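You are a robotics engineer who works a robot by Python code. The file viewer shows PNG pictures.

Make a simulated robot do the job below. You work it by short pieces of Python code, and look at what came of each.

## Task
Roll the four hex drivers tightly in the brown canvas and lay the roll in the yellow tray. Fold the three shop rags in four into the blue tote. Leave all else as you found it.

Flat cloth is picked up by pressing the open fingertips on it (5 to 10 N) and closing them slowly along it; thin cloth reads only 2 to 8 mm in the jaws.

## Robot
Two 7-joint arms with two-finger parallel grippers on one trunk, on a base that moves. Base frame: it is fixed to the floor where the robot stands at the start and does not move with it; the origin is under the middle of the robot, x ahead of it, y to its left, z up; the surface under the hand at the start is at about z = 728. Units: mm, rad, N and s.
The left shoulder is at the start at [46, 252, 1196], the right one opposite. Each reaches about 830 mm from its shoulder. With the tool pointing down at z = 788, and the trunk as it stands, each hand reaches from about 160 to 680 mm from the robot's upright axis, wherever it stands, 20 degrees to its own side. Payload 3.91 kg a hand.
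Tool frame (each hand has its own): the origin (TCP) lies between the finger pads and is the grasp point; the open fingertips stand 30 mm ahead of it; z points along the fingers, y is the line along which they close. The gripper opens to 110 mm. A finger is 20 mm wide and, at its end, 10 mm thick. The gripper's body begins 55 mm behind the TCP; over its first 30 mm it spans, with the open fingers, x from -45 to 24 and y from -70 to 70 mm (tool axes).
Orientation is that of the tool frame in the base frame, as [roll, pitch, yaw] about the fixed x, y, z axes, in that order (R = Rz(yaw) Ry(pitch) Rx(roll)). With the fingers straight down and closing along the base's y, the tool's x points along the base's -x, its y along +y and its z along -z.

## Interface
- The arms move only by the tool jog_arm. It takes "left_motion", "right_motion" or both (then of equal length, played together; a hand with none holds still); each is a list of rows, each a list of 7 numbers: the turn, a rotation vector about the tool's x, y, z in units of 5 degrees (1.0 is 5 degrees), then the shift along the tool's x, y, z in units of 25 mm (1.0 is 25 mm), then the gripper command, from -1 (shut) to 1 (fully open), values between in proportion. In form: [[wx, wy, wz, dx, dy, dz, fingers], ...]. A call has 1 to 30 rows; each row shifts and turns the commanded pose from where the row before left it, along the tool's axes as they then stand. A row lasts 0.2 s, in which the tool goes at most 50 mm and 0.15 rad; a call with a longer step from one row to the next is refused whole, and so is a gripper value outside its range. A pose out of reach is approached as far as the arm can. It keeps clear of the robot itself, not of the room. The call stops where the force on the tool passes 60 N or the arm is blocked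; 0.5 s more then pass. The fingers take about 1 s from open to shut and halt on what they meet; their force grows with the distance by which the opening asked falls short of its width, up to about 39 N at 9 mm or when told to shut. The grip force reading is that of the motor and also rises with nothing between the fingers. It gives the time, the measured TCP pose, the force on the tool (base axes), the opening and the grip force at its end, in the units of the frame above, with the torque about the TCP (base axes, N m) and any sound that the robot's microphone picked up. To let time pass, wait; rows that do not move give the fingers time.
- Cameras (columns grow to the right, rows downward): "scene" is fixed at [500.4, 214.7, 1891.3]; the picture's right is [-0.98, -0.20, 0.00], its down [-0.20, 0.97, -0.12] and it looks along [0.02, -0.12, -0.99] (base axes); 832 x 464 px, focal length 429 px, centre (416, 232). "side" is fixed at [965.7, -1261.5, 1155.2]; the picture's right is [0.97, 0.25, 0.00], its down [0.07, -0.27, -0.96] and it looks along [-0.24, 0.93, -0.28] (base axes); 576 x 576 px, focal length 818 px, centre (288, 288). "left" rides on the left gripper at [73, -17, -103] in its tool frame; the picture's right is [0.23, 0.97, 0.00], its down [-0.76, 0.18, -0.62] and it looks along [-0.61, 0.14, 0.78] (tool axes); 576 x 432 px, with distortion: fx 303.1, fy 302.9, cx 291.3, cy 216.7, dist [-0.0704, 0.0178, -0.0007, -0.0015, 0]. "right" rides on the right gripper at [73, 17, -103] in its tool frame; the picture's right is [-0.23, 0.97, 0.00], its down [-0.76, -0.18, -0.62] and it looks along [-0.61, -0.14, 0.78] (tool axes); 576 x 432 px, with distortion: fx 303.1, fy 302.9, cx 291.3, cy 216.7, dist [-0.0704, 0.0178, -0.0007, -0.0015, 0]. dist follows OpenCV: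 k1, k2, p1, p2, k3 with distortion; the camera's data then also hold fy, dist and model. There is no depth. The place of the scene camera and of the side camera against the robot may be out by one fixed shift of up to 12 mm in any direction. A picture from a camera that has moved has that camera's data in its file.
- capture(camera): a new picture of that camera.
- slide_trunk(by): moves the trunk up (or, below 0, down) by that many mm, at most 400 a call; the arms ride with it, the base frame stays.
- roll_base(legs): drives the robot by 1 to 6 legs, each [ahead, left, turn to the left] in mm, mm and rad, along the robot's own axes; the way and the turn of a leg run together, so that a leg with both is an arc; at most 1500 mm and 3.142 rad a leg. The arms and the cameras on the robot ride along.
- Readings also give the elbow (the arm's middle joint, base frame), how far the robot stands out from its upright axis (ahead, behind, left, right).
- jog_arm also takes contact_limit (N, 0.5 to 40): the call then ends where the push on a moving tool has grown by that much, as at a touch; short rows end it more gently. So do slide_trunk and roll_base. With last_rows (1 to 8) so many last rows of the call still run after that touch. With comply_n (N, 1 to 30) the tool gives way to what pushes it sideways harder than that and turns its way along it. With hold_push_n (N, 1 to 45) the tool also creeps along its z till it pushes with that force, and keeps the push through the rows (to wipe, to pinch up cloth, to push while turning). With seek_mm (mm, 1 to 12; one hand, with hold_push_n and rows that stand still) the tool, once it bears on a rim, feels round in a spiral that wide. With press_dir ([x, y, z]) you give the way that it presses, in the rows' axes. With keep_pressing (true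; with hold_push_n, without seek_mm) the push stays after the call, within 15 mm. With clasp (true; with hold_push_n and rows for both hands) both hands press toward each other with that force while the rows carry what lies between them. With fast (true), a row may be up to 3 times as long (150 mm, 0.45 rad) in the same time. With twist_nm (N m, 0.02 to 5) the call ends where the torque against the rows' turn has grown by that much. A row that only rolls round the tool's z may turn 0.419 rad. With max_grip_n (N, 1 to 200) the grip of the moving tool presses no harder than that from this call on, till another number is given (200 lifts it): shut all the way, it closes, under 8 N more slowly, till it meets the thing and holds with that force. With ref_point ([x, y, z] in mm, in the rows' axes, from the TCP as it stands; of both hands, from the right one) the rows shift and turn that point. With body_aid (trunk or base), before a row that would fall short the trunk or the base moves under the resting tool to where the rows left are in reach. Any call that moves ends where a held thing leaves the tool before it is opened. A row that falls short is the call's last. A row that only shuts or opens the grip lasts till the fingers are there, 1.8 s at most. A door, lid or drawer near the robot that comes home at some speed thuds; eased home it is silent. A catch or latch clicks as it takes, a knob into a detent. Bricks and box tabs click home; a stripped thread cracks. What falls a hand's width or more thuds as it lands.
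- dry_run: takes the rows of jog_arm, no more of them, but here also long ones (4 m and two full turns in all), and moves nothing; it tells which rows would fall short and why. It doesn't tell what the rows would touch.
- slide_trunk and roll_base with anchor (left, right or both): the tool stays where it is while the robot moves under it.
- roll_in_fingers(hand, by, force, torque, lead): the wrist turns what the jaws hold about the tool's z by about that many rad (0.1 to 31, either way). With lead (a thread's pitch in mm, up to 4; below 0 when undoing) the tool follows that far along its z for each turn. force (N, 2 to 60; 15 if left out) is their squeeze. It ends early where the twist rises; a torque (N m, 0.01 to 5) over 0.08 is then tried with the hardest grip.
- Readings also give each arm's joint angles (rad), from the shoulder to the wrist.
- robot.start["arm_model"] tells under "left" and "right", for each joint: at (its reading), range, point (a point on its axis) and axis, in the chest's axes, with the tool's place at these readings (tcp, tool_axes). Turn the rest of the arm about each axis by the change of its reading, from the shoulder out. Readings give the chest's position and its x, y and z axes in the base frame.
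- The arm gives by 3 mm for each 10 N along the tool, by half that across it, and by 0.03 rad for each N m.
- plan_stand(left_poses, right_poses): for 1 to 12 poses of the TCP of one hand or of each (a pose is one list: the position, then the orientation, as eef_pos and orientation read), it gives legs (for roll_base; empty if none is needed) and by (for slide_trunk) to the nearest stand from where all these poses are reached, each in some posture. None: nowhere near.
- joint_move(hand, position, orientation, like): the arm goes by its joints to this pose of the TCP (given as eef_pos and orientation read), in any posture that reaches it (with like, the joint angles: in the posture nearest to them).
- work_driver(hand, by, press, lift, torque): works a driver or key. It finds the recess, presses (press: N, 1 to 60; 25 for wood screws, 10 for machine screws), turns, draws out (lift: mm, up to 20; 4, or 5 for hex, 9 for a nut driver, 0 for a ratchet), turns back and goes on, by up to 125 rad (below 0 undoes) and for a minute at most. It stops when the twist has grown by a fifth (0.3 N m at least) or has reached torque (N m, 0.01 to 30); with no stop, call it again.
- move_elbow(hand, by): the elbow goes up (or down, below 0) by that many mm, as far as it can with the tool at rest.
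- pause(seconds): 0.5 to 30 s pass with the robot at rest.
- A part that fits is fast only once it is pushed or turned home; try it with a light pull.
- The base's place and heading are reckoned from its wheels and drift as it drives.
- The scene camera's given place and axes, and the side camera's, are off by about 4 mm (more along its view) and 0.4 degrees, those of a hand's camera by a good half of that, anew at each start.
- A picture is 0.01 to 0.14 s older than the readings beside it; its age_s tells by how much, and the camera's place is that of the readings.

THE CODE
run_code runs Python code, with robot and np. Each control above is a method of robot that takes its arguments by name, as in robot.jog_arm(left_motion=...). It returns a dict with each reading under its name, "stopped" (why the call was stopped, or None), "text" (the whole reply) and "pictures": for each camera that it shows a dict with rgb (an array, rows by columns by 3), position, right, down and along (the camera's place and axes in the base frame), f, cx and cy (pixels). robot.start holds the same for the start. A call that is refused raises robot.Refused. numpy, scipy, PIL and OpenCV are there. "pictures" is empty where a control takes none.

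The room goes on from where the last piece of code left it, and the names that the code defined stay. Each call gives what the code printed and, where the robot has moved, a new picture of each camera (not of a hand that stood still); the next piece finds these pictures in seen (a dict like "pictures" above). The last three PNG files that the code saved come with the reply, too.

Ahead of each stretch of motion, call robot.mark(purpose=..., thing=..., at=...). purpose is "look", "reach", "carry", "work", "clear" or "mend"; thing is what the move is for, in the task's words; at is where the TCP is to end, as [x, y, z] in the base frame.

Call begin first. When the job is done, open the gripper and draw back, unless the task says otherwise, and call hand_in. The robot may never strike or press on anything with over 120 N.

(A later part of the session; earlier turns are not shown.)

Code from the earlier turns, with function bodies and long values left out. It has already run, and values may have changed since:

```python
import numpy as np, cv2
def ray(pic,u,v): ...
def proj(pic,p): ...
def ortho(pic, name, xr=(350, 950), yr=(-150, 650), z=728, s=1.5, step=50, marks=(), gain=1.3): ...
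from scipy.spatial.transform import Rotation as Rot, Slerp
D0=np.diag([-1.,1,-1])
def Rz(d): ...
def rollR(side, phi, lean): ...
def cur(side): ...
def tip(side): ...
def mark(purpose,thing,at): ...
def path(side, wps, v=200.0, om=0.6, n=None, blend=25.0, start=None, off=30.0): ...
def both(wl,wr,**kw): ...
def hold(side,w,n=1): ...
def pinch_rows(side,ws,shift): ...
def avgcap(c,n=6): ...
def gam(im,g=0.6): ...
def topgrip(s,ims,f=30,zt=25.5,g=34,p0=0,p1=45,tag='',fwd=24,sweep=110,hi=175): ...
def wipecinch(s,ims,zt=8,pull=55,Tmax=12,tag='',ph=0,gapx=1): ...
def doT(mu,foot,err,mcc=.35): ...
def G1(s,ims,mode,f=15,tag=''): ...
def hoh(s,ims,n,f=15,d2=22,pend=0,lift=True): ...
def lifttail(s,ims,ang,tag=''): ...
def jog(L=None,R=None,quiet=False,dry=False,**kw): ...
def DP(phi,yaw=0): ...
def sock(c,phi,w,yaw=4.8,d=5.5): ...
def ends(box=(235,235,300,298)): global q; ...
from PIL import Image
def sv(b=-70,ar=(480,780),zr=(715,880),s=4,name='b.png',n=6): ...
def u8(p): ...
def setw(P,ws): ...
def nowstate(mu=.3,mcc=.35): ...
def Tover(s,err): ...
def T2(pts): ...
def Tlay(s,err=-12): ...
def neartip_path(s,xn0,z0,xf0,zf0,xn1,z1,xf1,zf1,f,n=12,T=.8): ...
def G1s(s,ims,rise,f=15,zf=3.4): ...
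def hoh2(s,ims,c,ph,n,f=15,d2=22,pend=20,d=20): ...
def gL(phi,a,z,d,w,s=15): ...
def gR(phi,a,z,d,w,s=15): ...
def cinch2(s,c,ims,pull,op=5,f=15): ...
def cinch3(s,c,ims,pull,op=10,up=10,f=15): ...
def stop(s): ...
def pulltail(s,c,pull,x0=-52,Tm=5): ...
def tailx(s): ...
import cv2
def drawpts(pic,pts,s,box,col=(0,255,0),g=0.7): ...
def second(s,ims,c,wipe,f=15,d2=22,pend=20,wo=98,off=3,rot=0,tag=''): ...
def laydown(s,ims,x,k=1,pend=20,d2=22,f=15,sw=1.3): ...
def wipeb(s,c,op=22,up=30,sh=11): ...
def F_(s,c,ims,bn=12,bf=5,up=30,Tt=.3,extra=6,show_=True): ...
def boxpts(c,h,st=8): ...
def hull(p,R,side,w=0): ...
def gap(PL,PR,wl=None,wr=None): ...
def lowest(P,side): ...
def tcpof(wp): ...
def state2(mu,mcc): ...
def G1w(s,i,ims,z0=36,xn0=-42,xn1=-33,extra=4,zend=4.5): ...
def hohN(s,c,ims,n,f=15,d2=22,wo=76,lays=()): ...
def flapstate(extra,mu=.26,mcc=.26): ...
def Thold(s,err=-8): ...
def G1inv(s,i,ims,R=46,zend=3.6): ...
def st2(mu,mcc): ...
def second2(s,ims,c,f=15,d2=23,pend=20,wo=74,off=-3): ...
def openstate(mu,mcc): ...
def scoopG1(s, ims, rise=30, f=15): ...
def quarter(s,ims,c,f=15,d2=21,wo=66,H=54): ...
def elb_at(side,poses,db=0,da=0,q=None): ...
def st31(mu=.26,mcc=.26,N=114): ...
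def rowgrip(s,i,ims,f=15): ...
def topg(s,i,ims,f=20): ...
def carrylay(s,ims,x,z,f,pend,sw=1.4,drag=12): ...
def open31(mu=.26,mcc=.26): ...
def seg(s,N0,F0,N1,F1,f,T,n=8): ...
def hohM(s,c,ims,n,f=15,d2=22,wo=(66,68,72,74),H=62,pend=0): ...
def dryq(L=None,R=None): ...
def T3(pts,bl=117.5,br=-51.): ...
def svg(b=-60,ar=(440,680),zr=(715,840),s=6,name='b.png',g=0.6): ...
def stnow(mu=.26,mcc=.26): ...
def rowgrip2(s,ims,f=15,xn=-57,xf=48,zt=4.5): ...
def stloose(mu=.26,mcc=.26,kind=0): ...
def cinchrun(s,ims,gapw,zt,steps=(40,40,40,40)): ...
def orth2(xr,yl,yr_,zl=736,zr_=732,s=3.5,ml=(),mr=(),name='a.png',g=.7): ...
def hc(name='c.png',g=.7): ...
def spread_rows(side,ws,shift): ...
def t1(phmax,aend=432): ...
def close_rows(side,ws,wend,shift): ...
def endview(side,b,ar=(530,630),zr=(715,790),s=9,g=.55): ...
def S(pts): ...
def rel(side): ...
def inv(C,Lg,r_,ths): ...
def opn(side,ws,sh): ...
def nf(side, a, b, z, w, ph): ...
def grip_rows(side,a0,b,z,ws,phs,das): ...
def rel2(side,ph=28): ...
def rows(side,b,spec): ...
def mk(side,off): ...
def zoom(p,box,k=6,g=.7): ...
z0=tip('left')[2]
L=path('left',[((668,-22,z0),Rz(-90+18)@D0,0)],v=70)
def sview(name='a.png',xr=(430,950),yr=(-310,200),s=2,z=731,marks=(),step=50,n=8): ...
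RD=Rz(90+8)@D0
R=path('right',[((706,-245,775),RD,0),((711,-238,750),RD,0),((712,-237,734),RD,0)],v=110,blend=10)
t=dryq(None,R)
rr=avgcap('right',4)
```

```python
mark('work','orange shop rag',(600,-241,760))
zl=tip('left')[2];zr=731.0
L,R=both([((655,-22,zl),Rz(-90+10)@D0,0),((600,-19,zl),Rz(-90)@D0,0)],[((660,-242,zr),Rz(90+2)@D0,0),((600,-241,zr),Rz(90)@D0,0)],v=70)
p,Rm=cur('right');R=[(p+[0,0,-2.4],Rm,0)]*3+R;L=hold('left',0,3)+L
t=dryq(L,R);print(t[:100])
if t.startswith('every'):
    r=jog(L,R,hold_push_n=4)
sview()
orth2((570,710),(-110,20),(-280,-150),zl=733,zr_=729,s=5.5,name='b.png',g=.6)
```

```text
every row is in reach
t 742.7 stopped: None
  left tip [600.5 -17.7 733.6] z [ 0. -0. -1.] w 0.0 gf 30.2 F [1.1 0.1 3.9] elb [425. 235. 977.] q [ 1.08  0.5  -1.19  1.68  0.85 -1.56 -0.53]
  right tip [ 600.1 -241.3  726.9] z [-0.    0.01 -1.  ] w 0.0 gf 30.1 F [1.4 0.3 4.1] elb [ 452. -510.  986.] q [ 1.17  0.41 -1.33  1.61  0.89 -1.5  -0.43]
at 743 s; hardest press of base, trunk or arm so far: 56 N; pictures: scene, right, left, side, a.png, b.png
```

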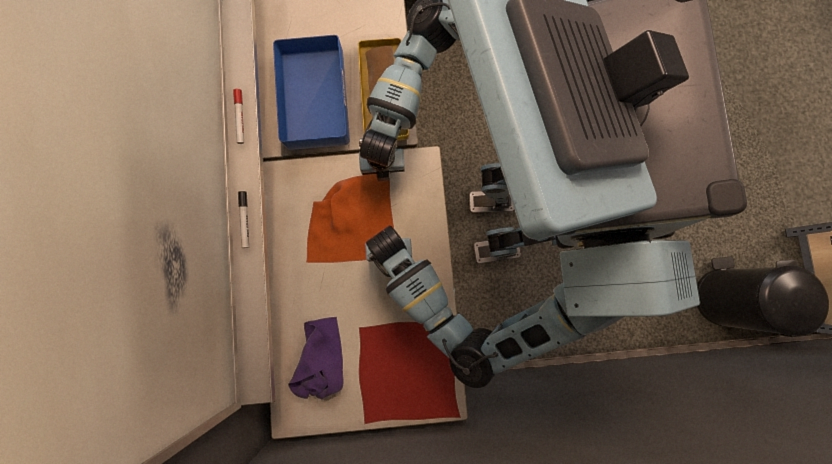

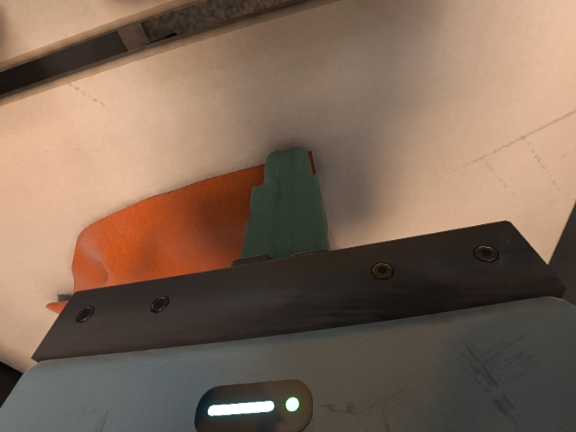

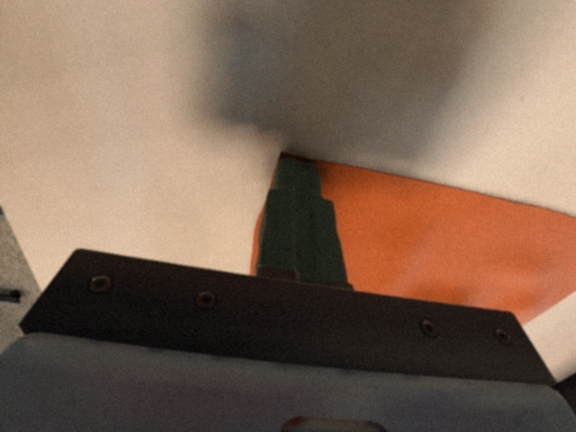

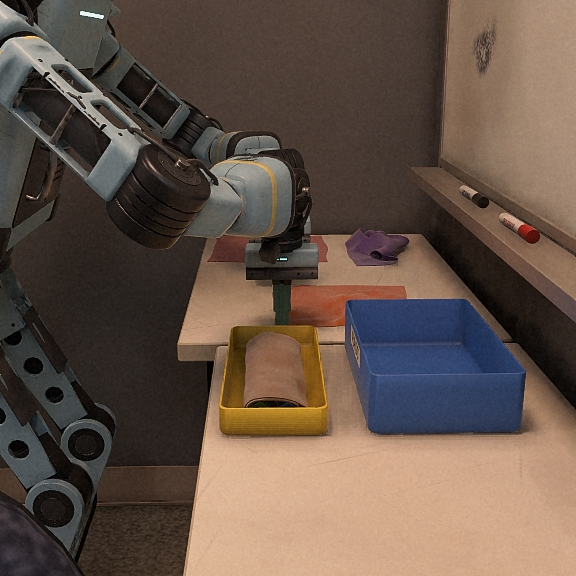

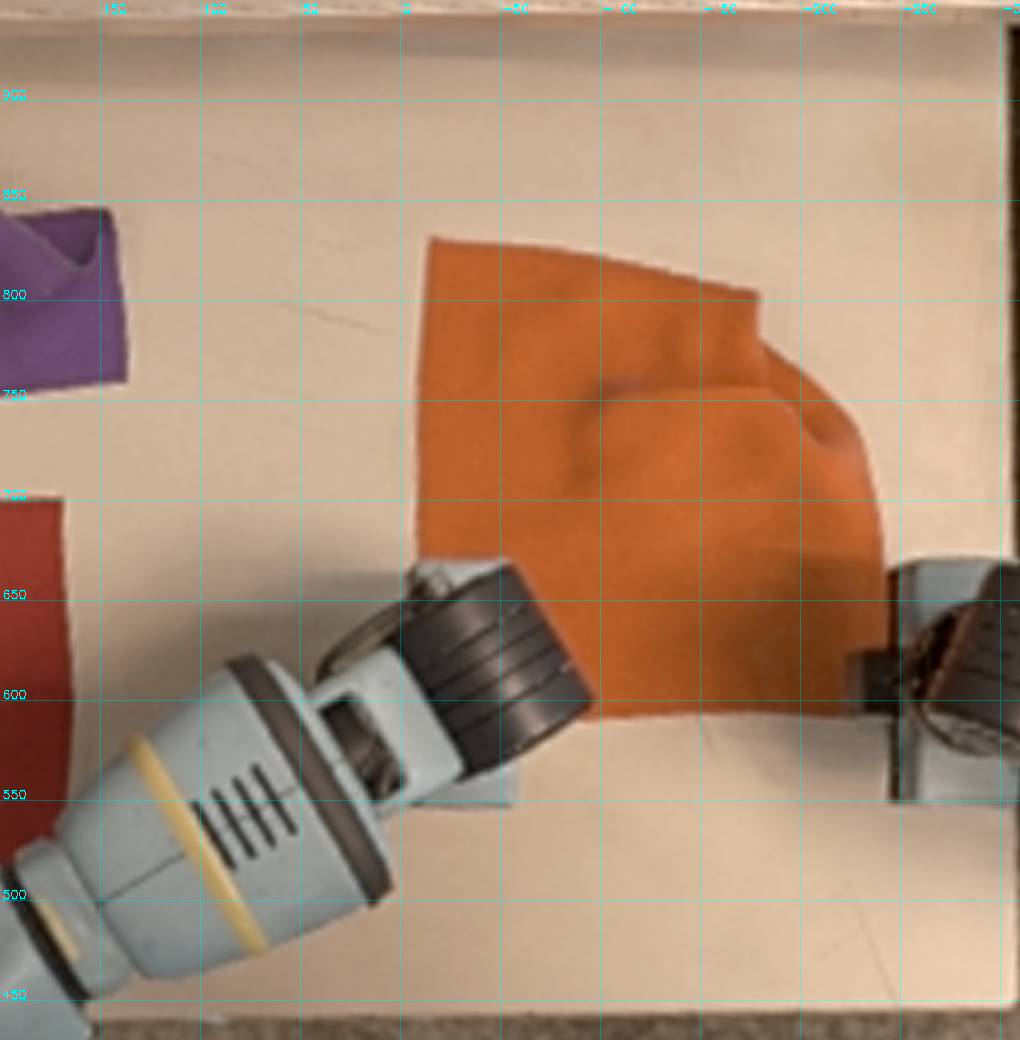

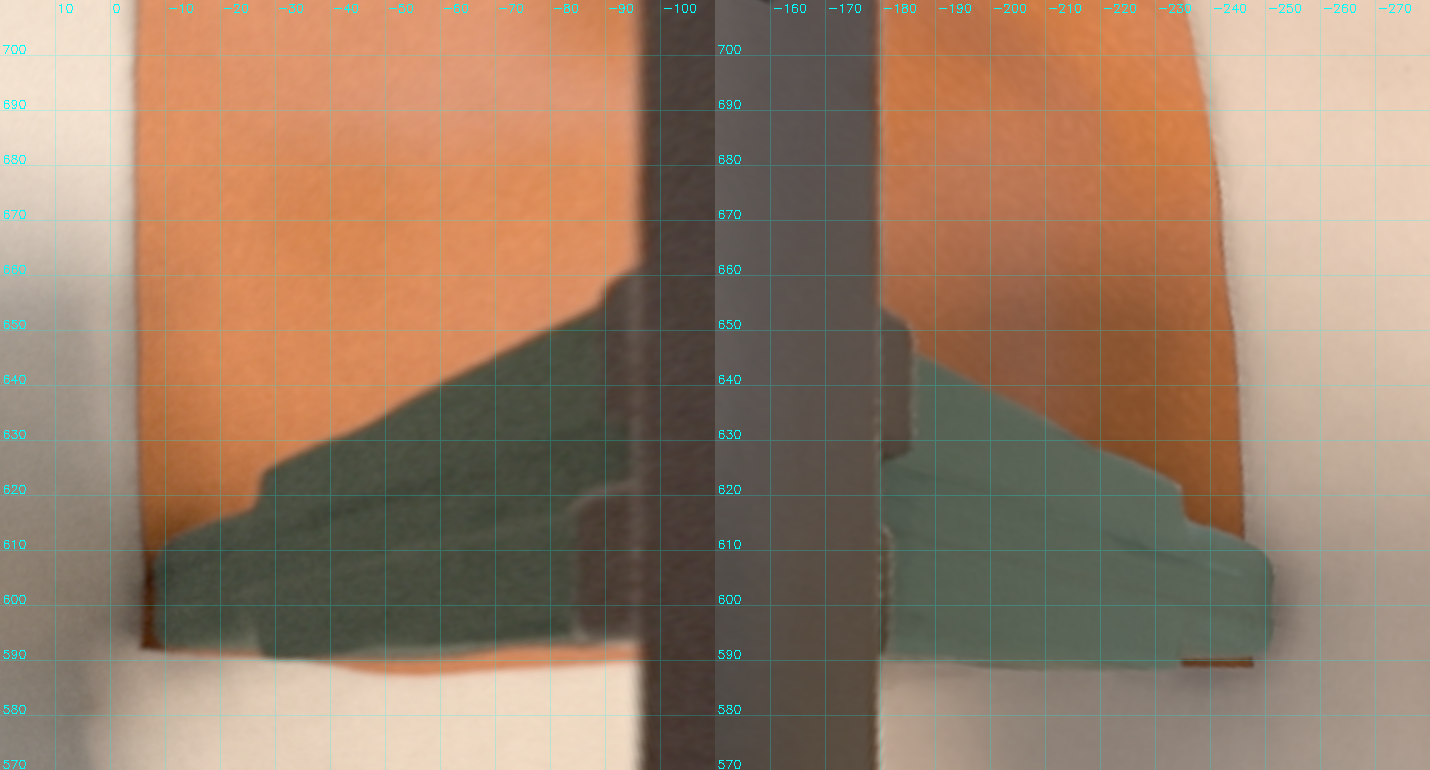

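```python
mark('reach','orange shop rag',(620,-232,760))
RL=rollR('left',0,0);RRv=rollR('right',0,0)
def tcp_(side,a,b,z,w,Rm=None):
    Rm=rollR(side,0,0) if Rm is None else Rm
    return (np.array([a,b,z])-30*Rm[:,2],Rm,w)
L=[tcp_('left',600.5,-17.7,738,0),tcp_('left',606,-18.5,741,20),tcp_('left',615,-20,741.5,42),tcp_('left',622,-21,740.5,42),tcp_('left',623,-21,738.5,42)]
R=[tcp_('right',600,-241,731.5,0),tcp_('right',605,-238,735,20),tcp_('right',613,-234,735.5,42),tcp_('right',619,-232,734.5,42),tcp_('right',620,-232,732.5,42)]
r=jog(L,R)
mark('work','orange shop rag',(600,-232,758))
ws=[42,42,42,38,34,30,26,22,18,14,0,0]
L=pinch_rows('left',ws,(-19,0,0));R=pinch_rows('right',ws,(-19,0,0))
r=jog(L,R,hold_push_n=7,max_grip_n=200)
hc('c.png')
```

```text
t 744.2 stopped: None
  left tip [621.4 -20.7 736.5] z [ 0. -0. -1.] w 42.4 gf 0.0 F [0.2 1.  0.1] elb [436. 225. 981.] q [ 1.11  0.47 -1.18  1.61  0.87 -1.56 -0.58]
  right tip [ 619.6 -232.2  730.7] z [-0. -0. -1.] w 42.4 gf 0.0 F [0.2 0.2 0.5] elb [ 462. -494.  990.] q [ 1.2   0.36 -1.32  1.52  0.91 -1.51 -0.47]
t 747.0 stopped: None
  left tip [603.9 -22.  733.5] z [ 0.01 -0.   -1.  ] w 2.3 gf 39.1 F [2.2 0.7 6.1] elb [427. 230. 976.] q [ 1.08  0.49 -1.19  1.67  0.84 -1.56 -0.54]
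  right tip [ 602.2 -232.1  726.9] z [ 0.01  0.   -1.  ] w 2.3 gf 38.8 F [2.1 0.4 7.3] elb [ 454. -500.  984.] q [ 1.17  0.38 -1.33  1.59  0.88 -1.51 -0.43]
at 747 s; hardest press of base, trunk or arm so far: 56 N; pictures: scene, right, left, side, c.png
```

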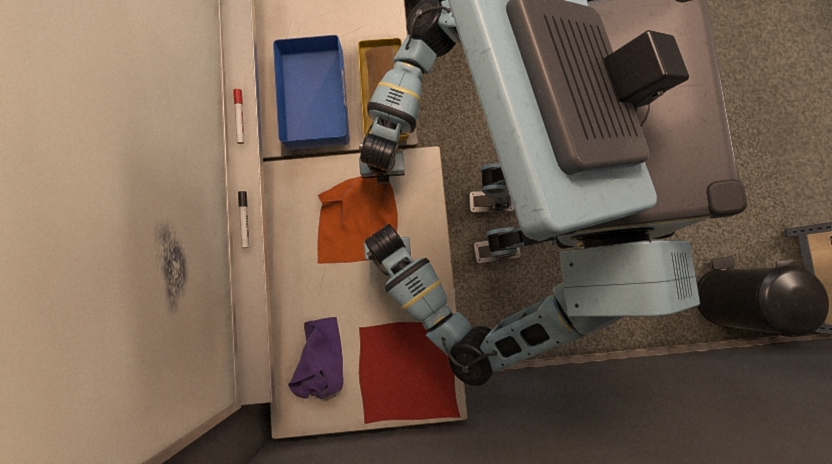

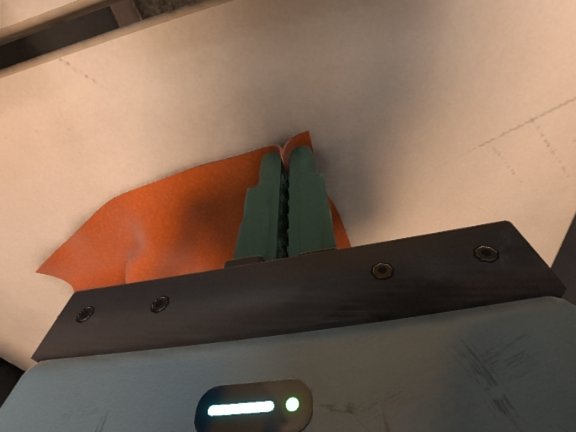

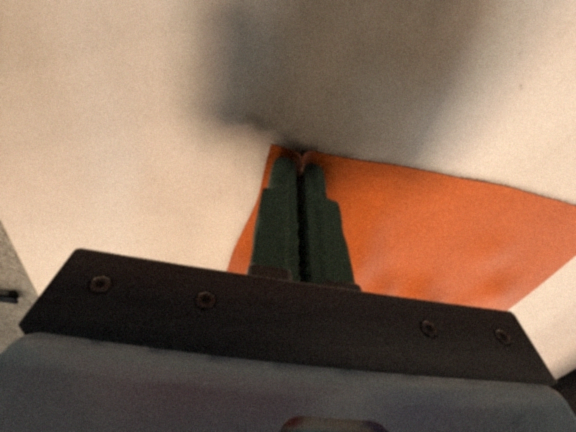

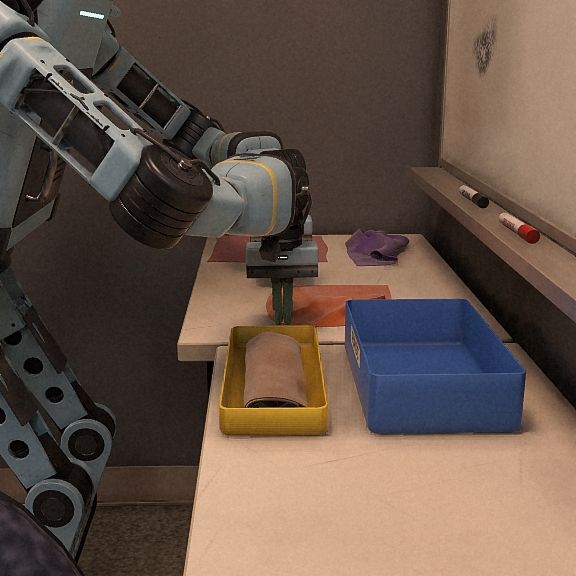

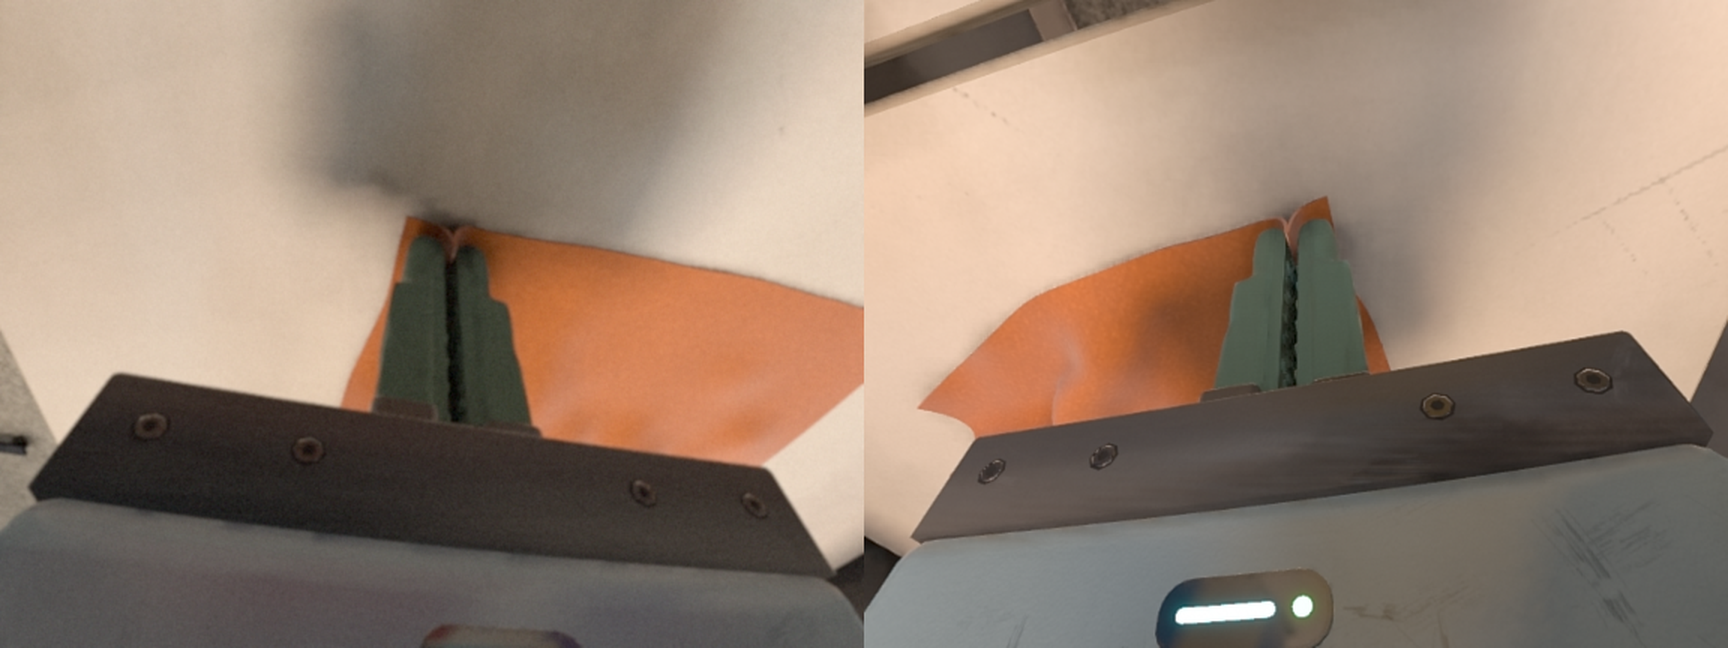

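```python
sc=sview('a.png',xr=(540,860),yr=(-300,30),s=3.2,step=20,n=16)
```

```text
at 747 s; hardest press of base, trunk or arm so far: 56 N; pictures: a.png
```

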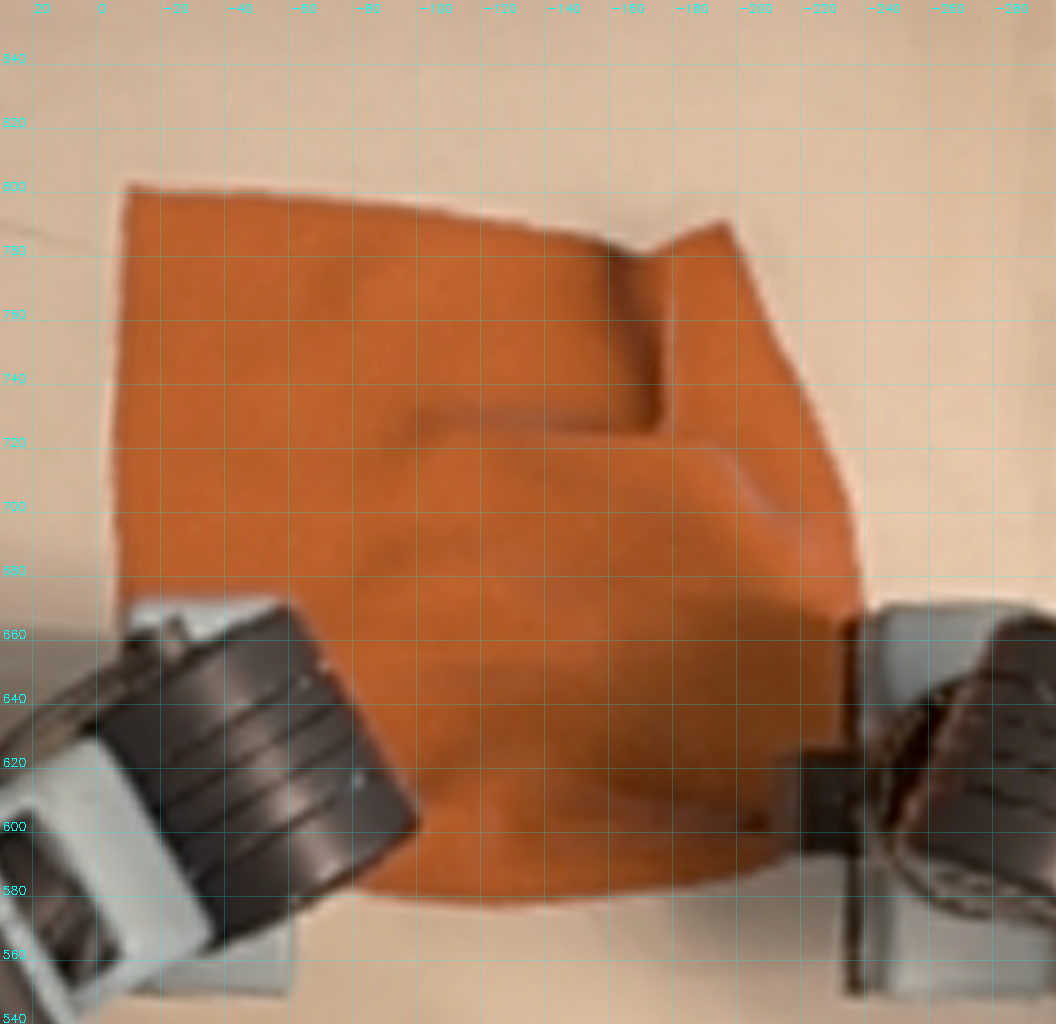

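```python
OFF={'left':np.array([1.0,1.0,733.5]),'right':np.array([-1.0,-1.0,727.0])}
def UV(psi):
    t=np.radians(psi);return np.array([np.cos(t),np.sin(t)]),np.array([-np.sin(t),np.cos(t)])
def P2(c,h,psi,sep,phi=0,lean=0,w=0):
    u,v=UV(psi);out=[]
    for side,sg in (('left',1),('right',-1)):
        p=np.r_[np.array(c)+sg*sep/2*v,h]+OFF[side]
        out.append((p,Rz(psi)@rollR(side,phi,lean),w))
    return out
def go2(ps,v=150,om=0.6,blend=20,run=True,**kw):
    L,R=both([p[0] for p in ps],[p[1] for p in ps],v=v,om=om,blend=blend)
    # same timing for both hands: resample the common path
    t=dryq(L,R);g=gap(L,R)
    print(len(L),t[:300],'gap',g.min())
    if run and t.startswith('every'): return jog(L,R,**kw)
    return L,R
def cpath(keys,v=150,om=0.6,blend=20):
    # keys: (a,b,h,psi,sep,phi,lean,w), first key = present state; both hands share one timing
    K=np.array(keys,float);T=[0]
    for i in range(1,len(K)):
        A=P2(K[i-1,:2],*K[i-1,2:7]);B=P2(K[i,:2],*K[i,2:7])
        d=max(np.linalg.norm(x[0]-y[0]) for x,y in zip(A,B));an=max(Rot.from_matrix(x[1].T@y[1]).magnitude() for x,y in zip(A,B))
        T.append(T[-1]+max(d/v,an/om,1e-3))
    T=np.array(T);tt=np.linspace(0,T[-1],400);KK=np.stack([np.interp(tt,T,K[:,k]) for k in range(8)],1)
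    h=int(min(150,blend/v/T[-1]*400))
    if h>0 and len(K)>2:
        ext=np.vstack([2*KK[0]-KK[h:0:-1],KK,2*KK[-1]-KK[-2:-h-2:-1]]);ker=np.ones(2*h+1)/(2*h+1)
        KK[:,:7]=np.stack([np.convolve(ext[:,k],ker,'valid') for k in range(7)],1)
    n=int(np.ceil(T[-1]/0.2))+1;wt=np.ones(n)
    if n>=4: wt[0]=wt[-1]=0.5
    ts=np.cumsum(wt)/wt.sum()*T[-1];L=[];R=[]
    for t in ts:
        k=[np.interp(t,tt,KK[:,j]) for j in range(8)]
        l_,r_=P2(k[:2],*k[2:7],w=k[7])
        L.append((l_[0]-30*l_[1][:,2],l_[1],l_[2]));R.append((r_[0]-30*r_[1][:,2],r_[1],r_[2]))
    return L,R
def now2():
    a=tip('left')-OFF['left'];b=tip('right')-OFF['right'];d=(a-b)[:2]
    return (a+b)/2,np.degrees(np.arctan2(-d[0],d[1])),np.linalg.norm(d)
def run2h(L,R,**kw):
    t=dryq(L,R);print(len(L),t[:400],'gap',gap(L,R).min())
    if t.startswith('every'): return jog(L,R,**kw)
c,psi,sep=now2();print(c,psi,sep)
Sx=np.array([580.,-125]);u,v=UV(45)
H=Sx-78*u
mark('work','orange shop rag',(*(H-104*v),985))
L,R=cpath([(c[0],c[1],0,psi,sep,0,0,0),(c[0]+5,c[1],60,5,sep,0,0,0),(575,-148,170,25,sep,0,0,0),(H[0],H[1],228,45,sep,0,0,0)],v=150)
r=run2h(L,R)
```

```text
[ 603.05287227 -127.01931849   -0.04950084] 0.08321441828874748 208.11299130319688
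12 every row is in reach gap 118.0
t 749.8 stopped: None
  left tip [ 452.3 -104.8  958.9] z [-0.01  0.01 -1.  ] w 2.3 gf 39.0 F [ 0.5  1.  -0.1] elb [ 530.  190. 1134.] q [ 1.72  0.36 -1.46  2.3   1.47 -1.73  1.13]
  right tip [ 597.1 -254.3  952.1] z [-0.01 -0.   -1.  ] w 2.3 gf 38.8 F [0.4 0.3 0.1] elb [ 509. -543. 1118.] q [ 1.63  0.52 -1.31  1.93  1.38 -1.77 -0.99]
at 750 s; hardest press of base, trunk or arm so far: 56 N; pictures: scene, right, left, side
```

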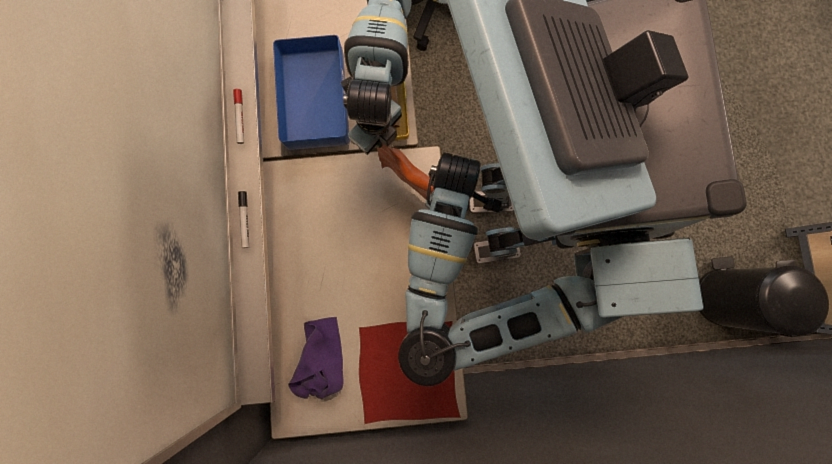

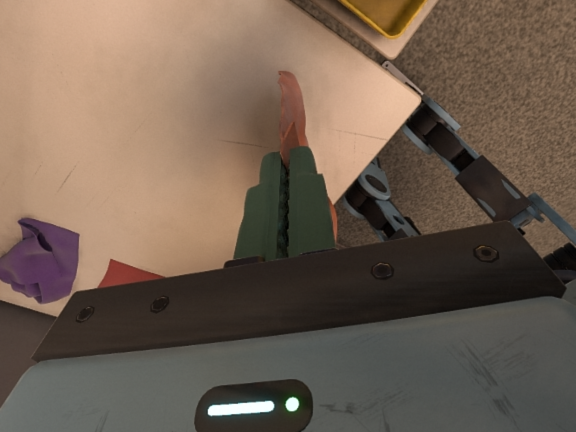

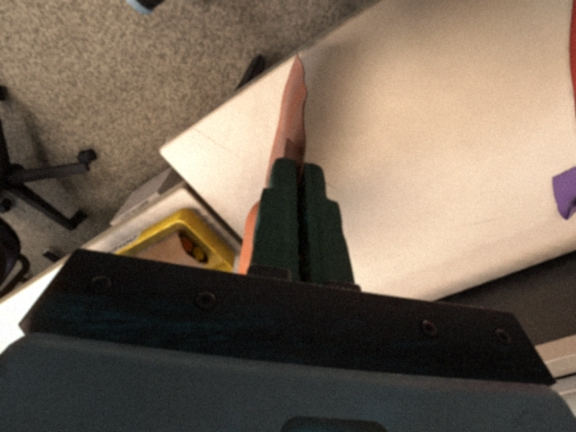

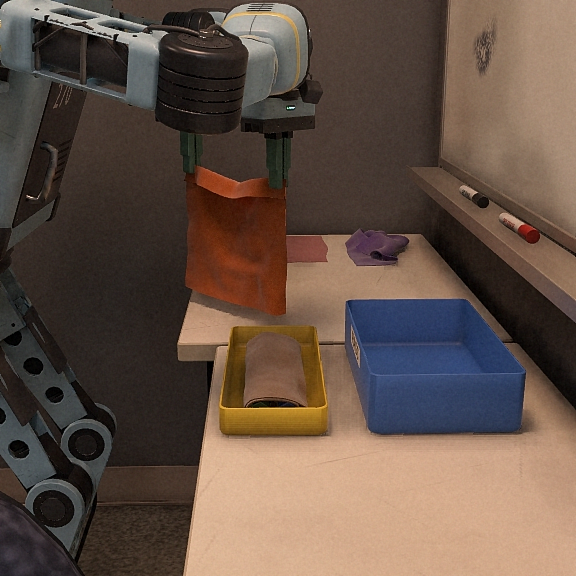

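```python
sd=avgcap('side',8)
Image.fromarray(zoom(sd,(170,140,310,335),6,.6)).save('a.png')
def onplane(pic,uu,vv,p0,nrm):
    o_,d=ray(pic,uu,vv);return o_+d*((np.array(p0)-o_)@nrm)/(d@nrm)
nrm=np.r_[u,0];p0=np.r_[H,0]+[-4,0,0]
for px in [(286,316),(187,289),(286,186),(187,172)]: print(onplane(sd,*px,p0,nrm).round(1))
print(proj(sd,tip('left')),proj(sd,tip('right')))
```

```text
[ 604.  -263.3  751.9]
[432.7 -92.1 746.5]
[ 604.2 -263.5  956.5]
[ 440.7 -100.   954. ]
[193.51804579 169.50613408] [281.18953926 187.92900841]
at 753 s; hardest press of base, trunk or arm so far: 56 N; pictures: a.png
```

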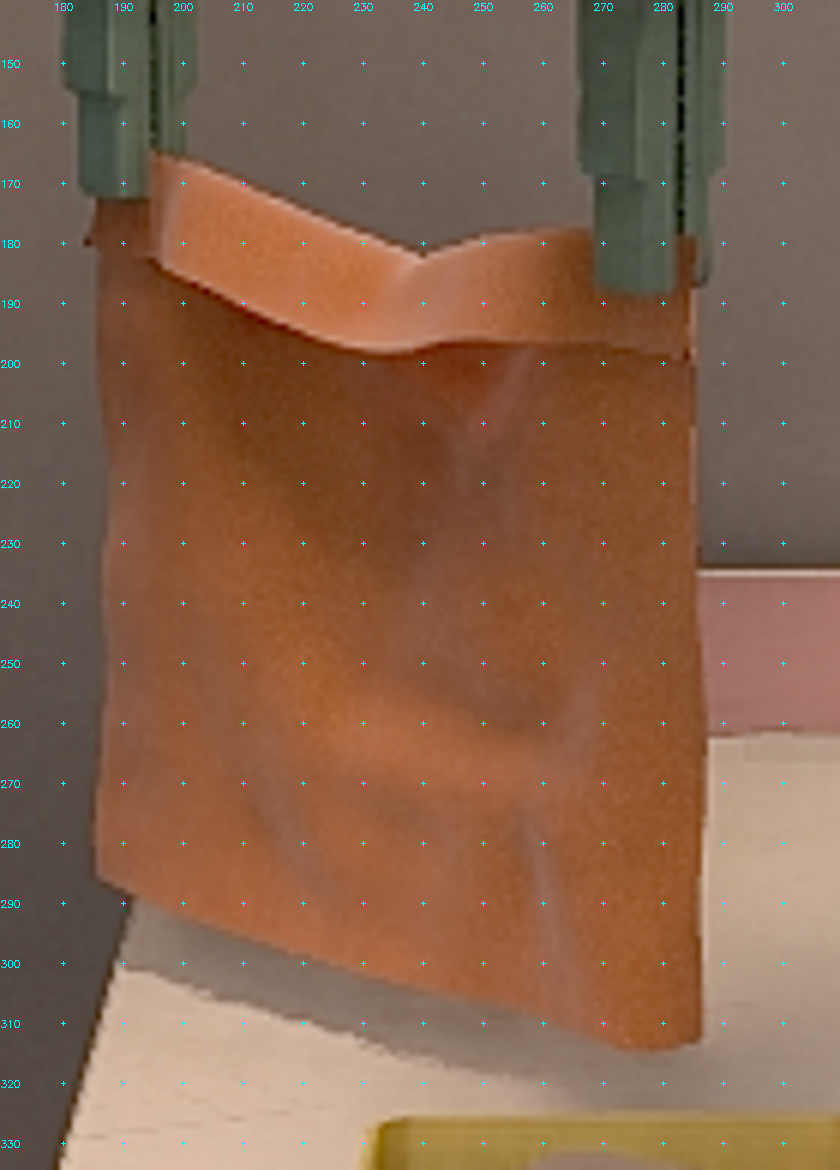

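```python
def K(uu,h,vv=0,psi=45,sep_=None,phi=0,lean=0,w=0,S_=None):
    u,v=UV(psi);p=(Sx if S_ is None else S_)+uu*u+vv*v
    return (p[0],p[1],h,psi,sep if sep_ is None else sep_,phi,lean,w)
c,psi,_=now2();sep=209
mark('work','orange shop rag',(*(Sx+105*u-104*v),815))
L,R=cpath([(c[0],c[1],c[2],psi,sep,0,0,0),K(-60,203),K(15,138),K(80,80),K(106,60)],v=130)
r=run2h(L,R)
def rview(pic,name,S_,psi,ur,vr,z,s=3.5,g=.7,step=20,marks=()):
    # ortho picture in the fold's own frame: up = +u, left = +v
    u,v=UV(psi);W=int((vr[1]-vr[0])*s);Hh=int((ur[1]-ur[0])*s)
    U,V=np.meshgrid(ur[1]-(np.arange(Hh)+.5)/s,vr[1]-(np.arange(W)+.5)/s,indexing='ij')
    P=np.stack([S_[0]+U*u[0]+V*v[0],S_[1]+U*u[1]+V*v[1],np.full_like(U,z)],-1)
    uv=proj(pic,P).astype(np.float32);im=gam(cv2.remap(pic['rgb'].astype(np.float32),uv[...,0],uv[...,1],cv2.INTER_CUBIC),g).copy();ov=im.copy()
    us=range(int(np.ceil(ur[0]/step)*step),int(ur[1]),step);vs=range(int(np.ceil(vr[0]/step)*step),int(vr[1]),step)
    for x in us: cv2.line(ov,(0,int((ur[1]-x)*s)),(W,int((ur[1]-x)*s)),(0,255,255),1)
    for y in vs: cv2.line(ov,(int((vr[1]-y)*s),0),(int((vr[1]-y)*s),Hh),(0,255,255),1)
    im=cv2.addWeighted(ov,.25,im,.75,0)
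    for x in us: cv2.putText(im,str(x),(2,int((ur[1]-x)*s)-2),0,.4,(0,255,255),1)
    for y in vs: cv2.putText(im,str(y),(int((vr[1]-y)*s)+2,12),0,.4,(0,255,255),1)
    for m in marks: cv2.drawMarker(im,(int((vr[1]-m[1])*s),int((ur[1]-m[0])*s)),(0,255,0),cv2.MARKER_CROSS,10,1)
    if name: Image.fromarray(im).save(name)
    return im
def hviews(name,S_,psi,ur,vl,vr,s=3.5,dz=0):
    A=rview(avgcap('left',4),None,S_+OFF['left'][:2],psi,ur,vl,733+dz,s);B=rview(avgcap('right',4),None,S_+OFF['right'][:2],psi,ur,vr,727.5+dz,s)
    Image.fromarray(np.hstack([A,B])).save(name)
_=rview(avgcap('scene',8),'a.png',Sx,45,(-120,150),(-170,170),730,3)
hviews('b.png',Sx,45,(-110,130),(-20,160),(-160,20))
```

```text
11 every row is in reach gap 119.0
t 756.5 stopped: None
  left tip [582.9  23.4 794.3] z [ 0.01 -0.01 -1.  ] w 2.3 gf 39.0 F [0.3 1.1 0.4] elb [ 459.  299. 1087.] q [ 1.51  0.73 -1.63  1.92  1.16 -1.36  0.46]
  right tip [ 728.3 -125.1  787.3] z [ 0. -0. -1.] w 2.3 gf 38.7 F [-0.  -0.1  0.5] elb [ 518. -343. 1069.] q [ 1.52 -0.1  -1.43  0.79  1.16 -1.41 -1.46]
at 757 s; hardest press of base, trunk or arm so far: 56 N; pictures: scene, right, left, side, a.png, b.png
```

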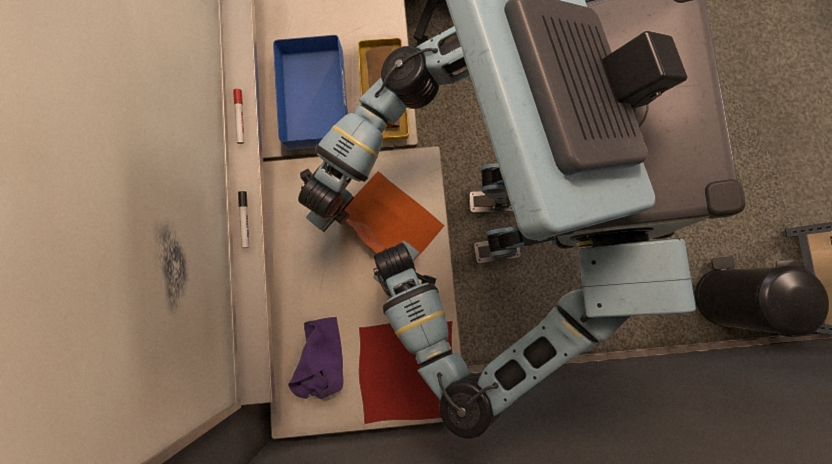

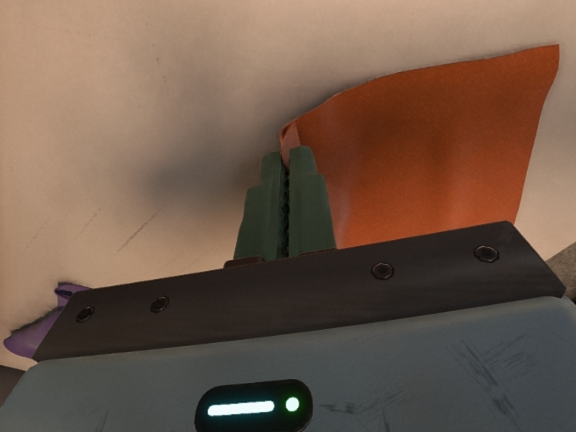

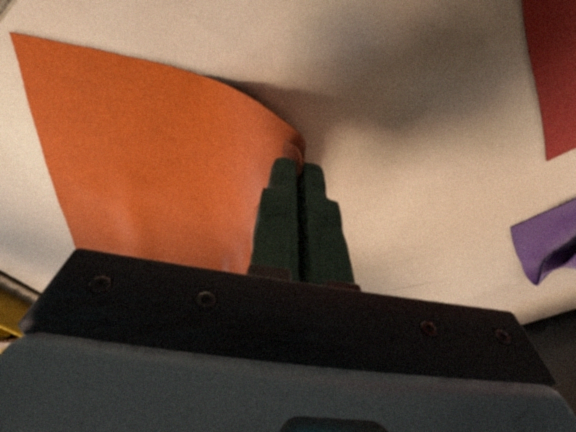

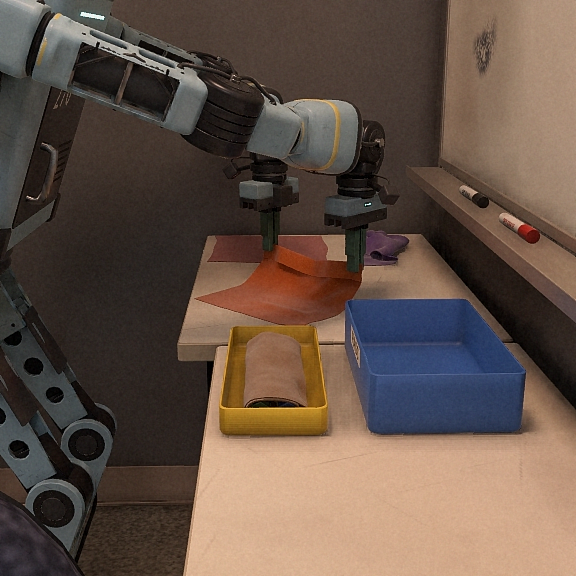

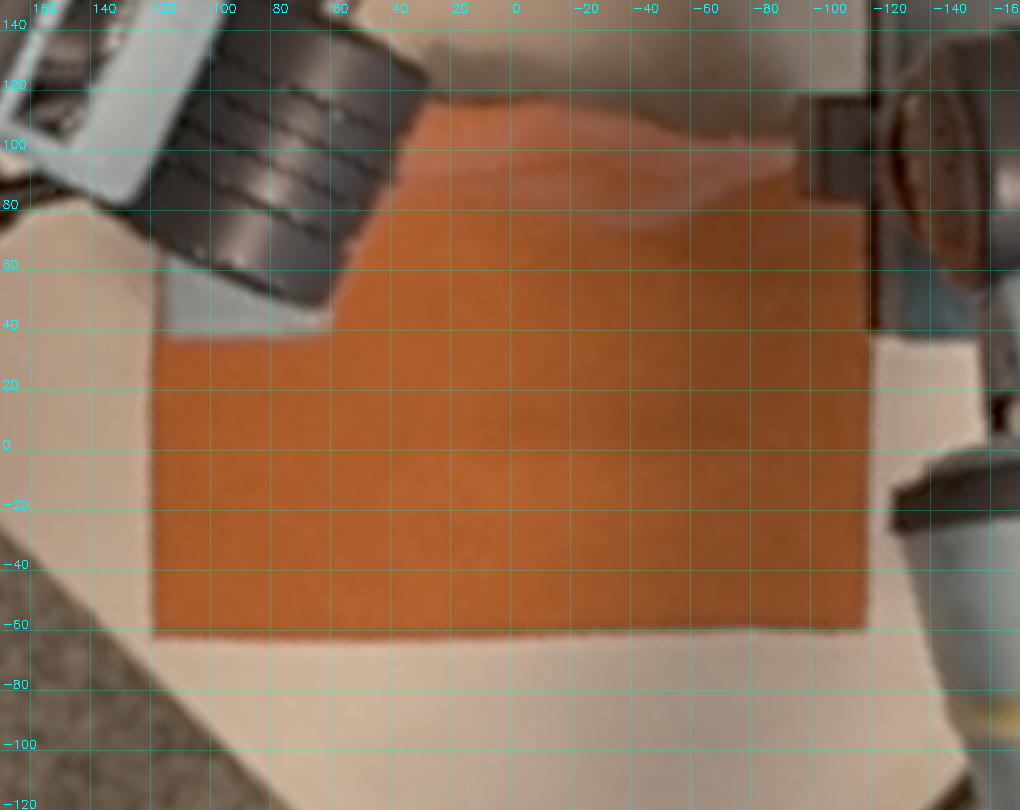

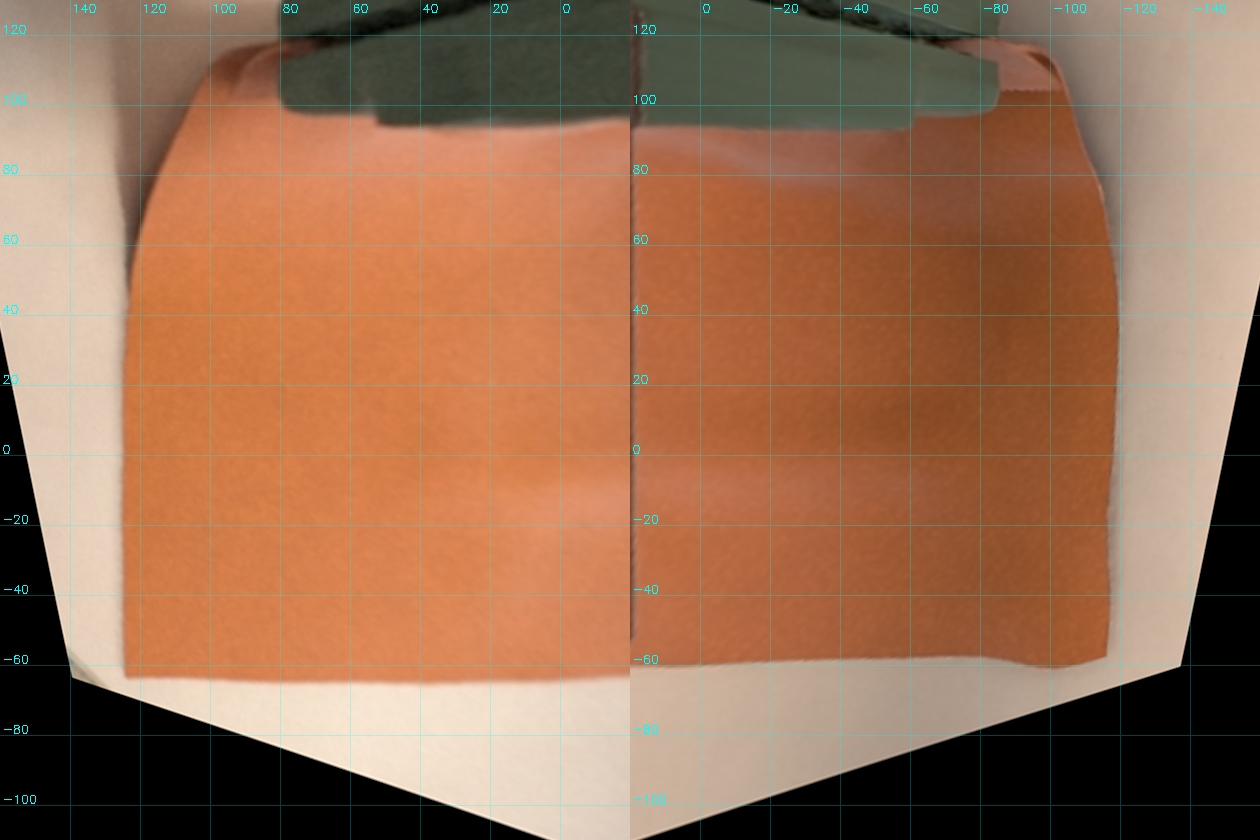

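```python
c,psi,_=now2()
mark('work','orange shop rag',(*(Sx-14*u-101*v),763))
L,R=cpath([(c[0],c[1],c[2],psi,sep,0,0,0),K(70,67,1),K(30,50,2.5,45.8),K(0,25,3.5,46.3),K(-14,7,3.7,46.5)],v=100,blend=15)
r=run2h(L,R)
_=rview(avgcap('scene',8),'a.png',Sx,45,(-120,150),(-170,170),730,3)
hviews('b.png',Sx,45,(-90,90),(20,160),(-160,-20),s=5)
```

```text
9 every row is in reach gap 119.0
t 759.0 stopped: None
  left tip [492.9 -60.4 740.5] z [-0. -0. -1.] w 2.6 gf 38.7 F [0.1 0.2 2.6] elb [ 468.  240. 1030.] q [ 1.36  0.52 -1.73  2.    0.94 -1.4   0.81]
  right tip [ 641.6 -205.4  733.6] z [ 0.  0. -1.] w 2.3 gf 39.1 F [0.6 0.3 0.8] elb [ 495. -469. 1025.] q [ 1.37  0.28 -1.52  1.4   1.06 -1.38 -1.23]
at 759 s; hardest press of base, trunk or arm so far: 56 N; pictures: scene, right, left, side, a.png, b.png
```

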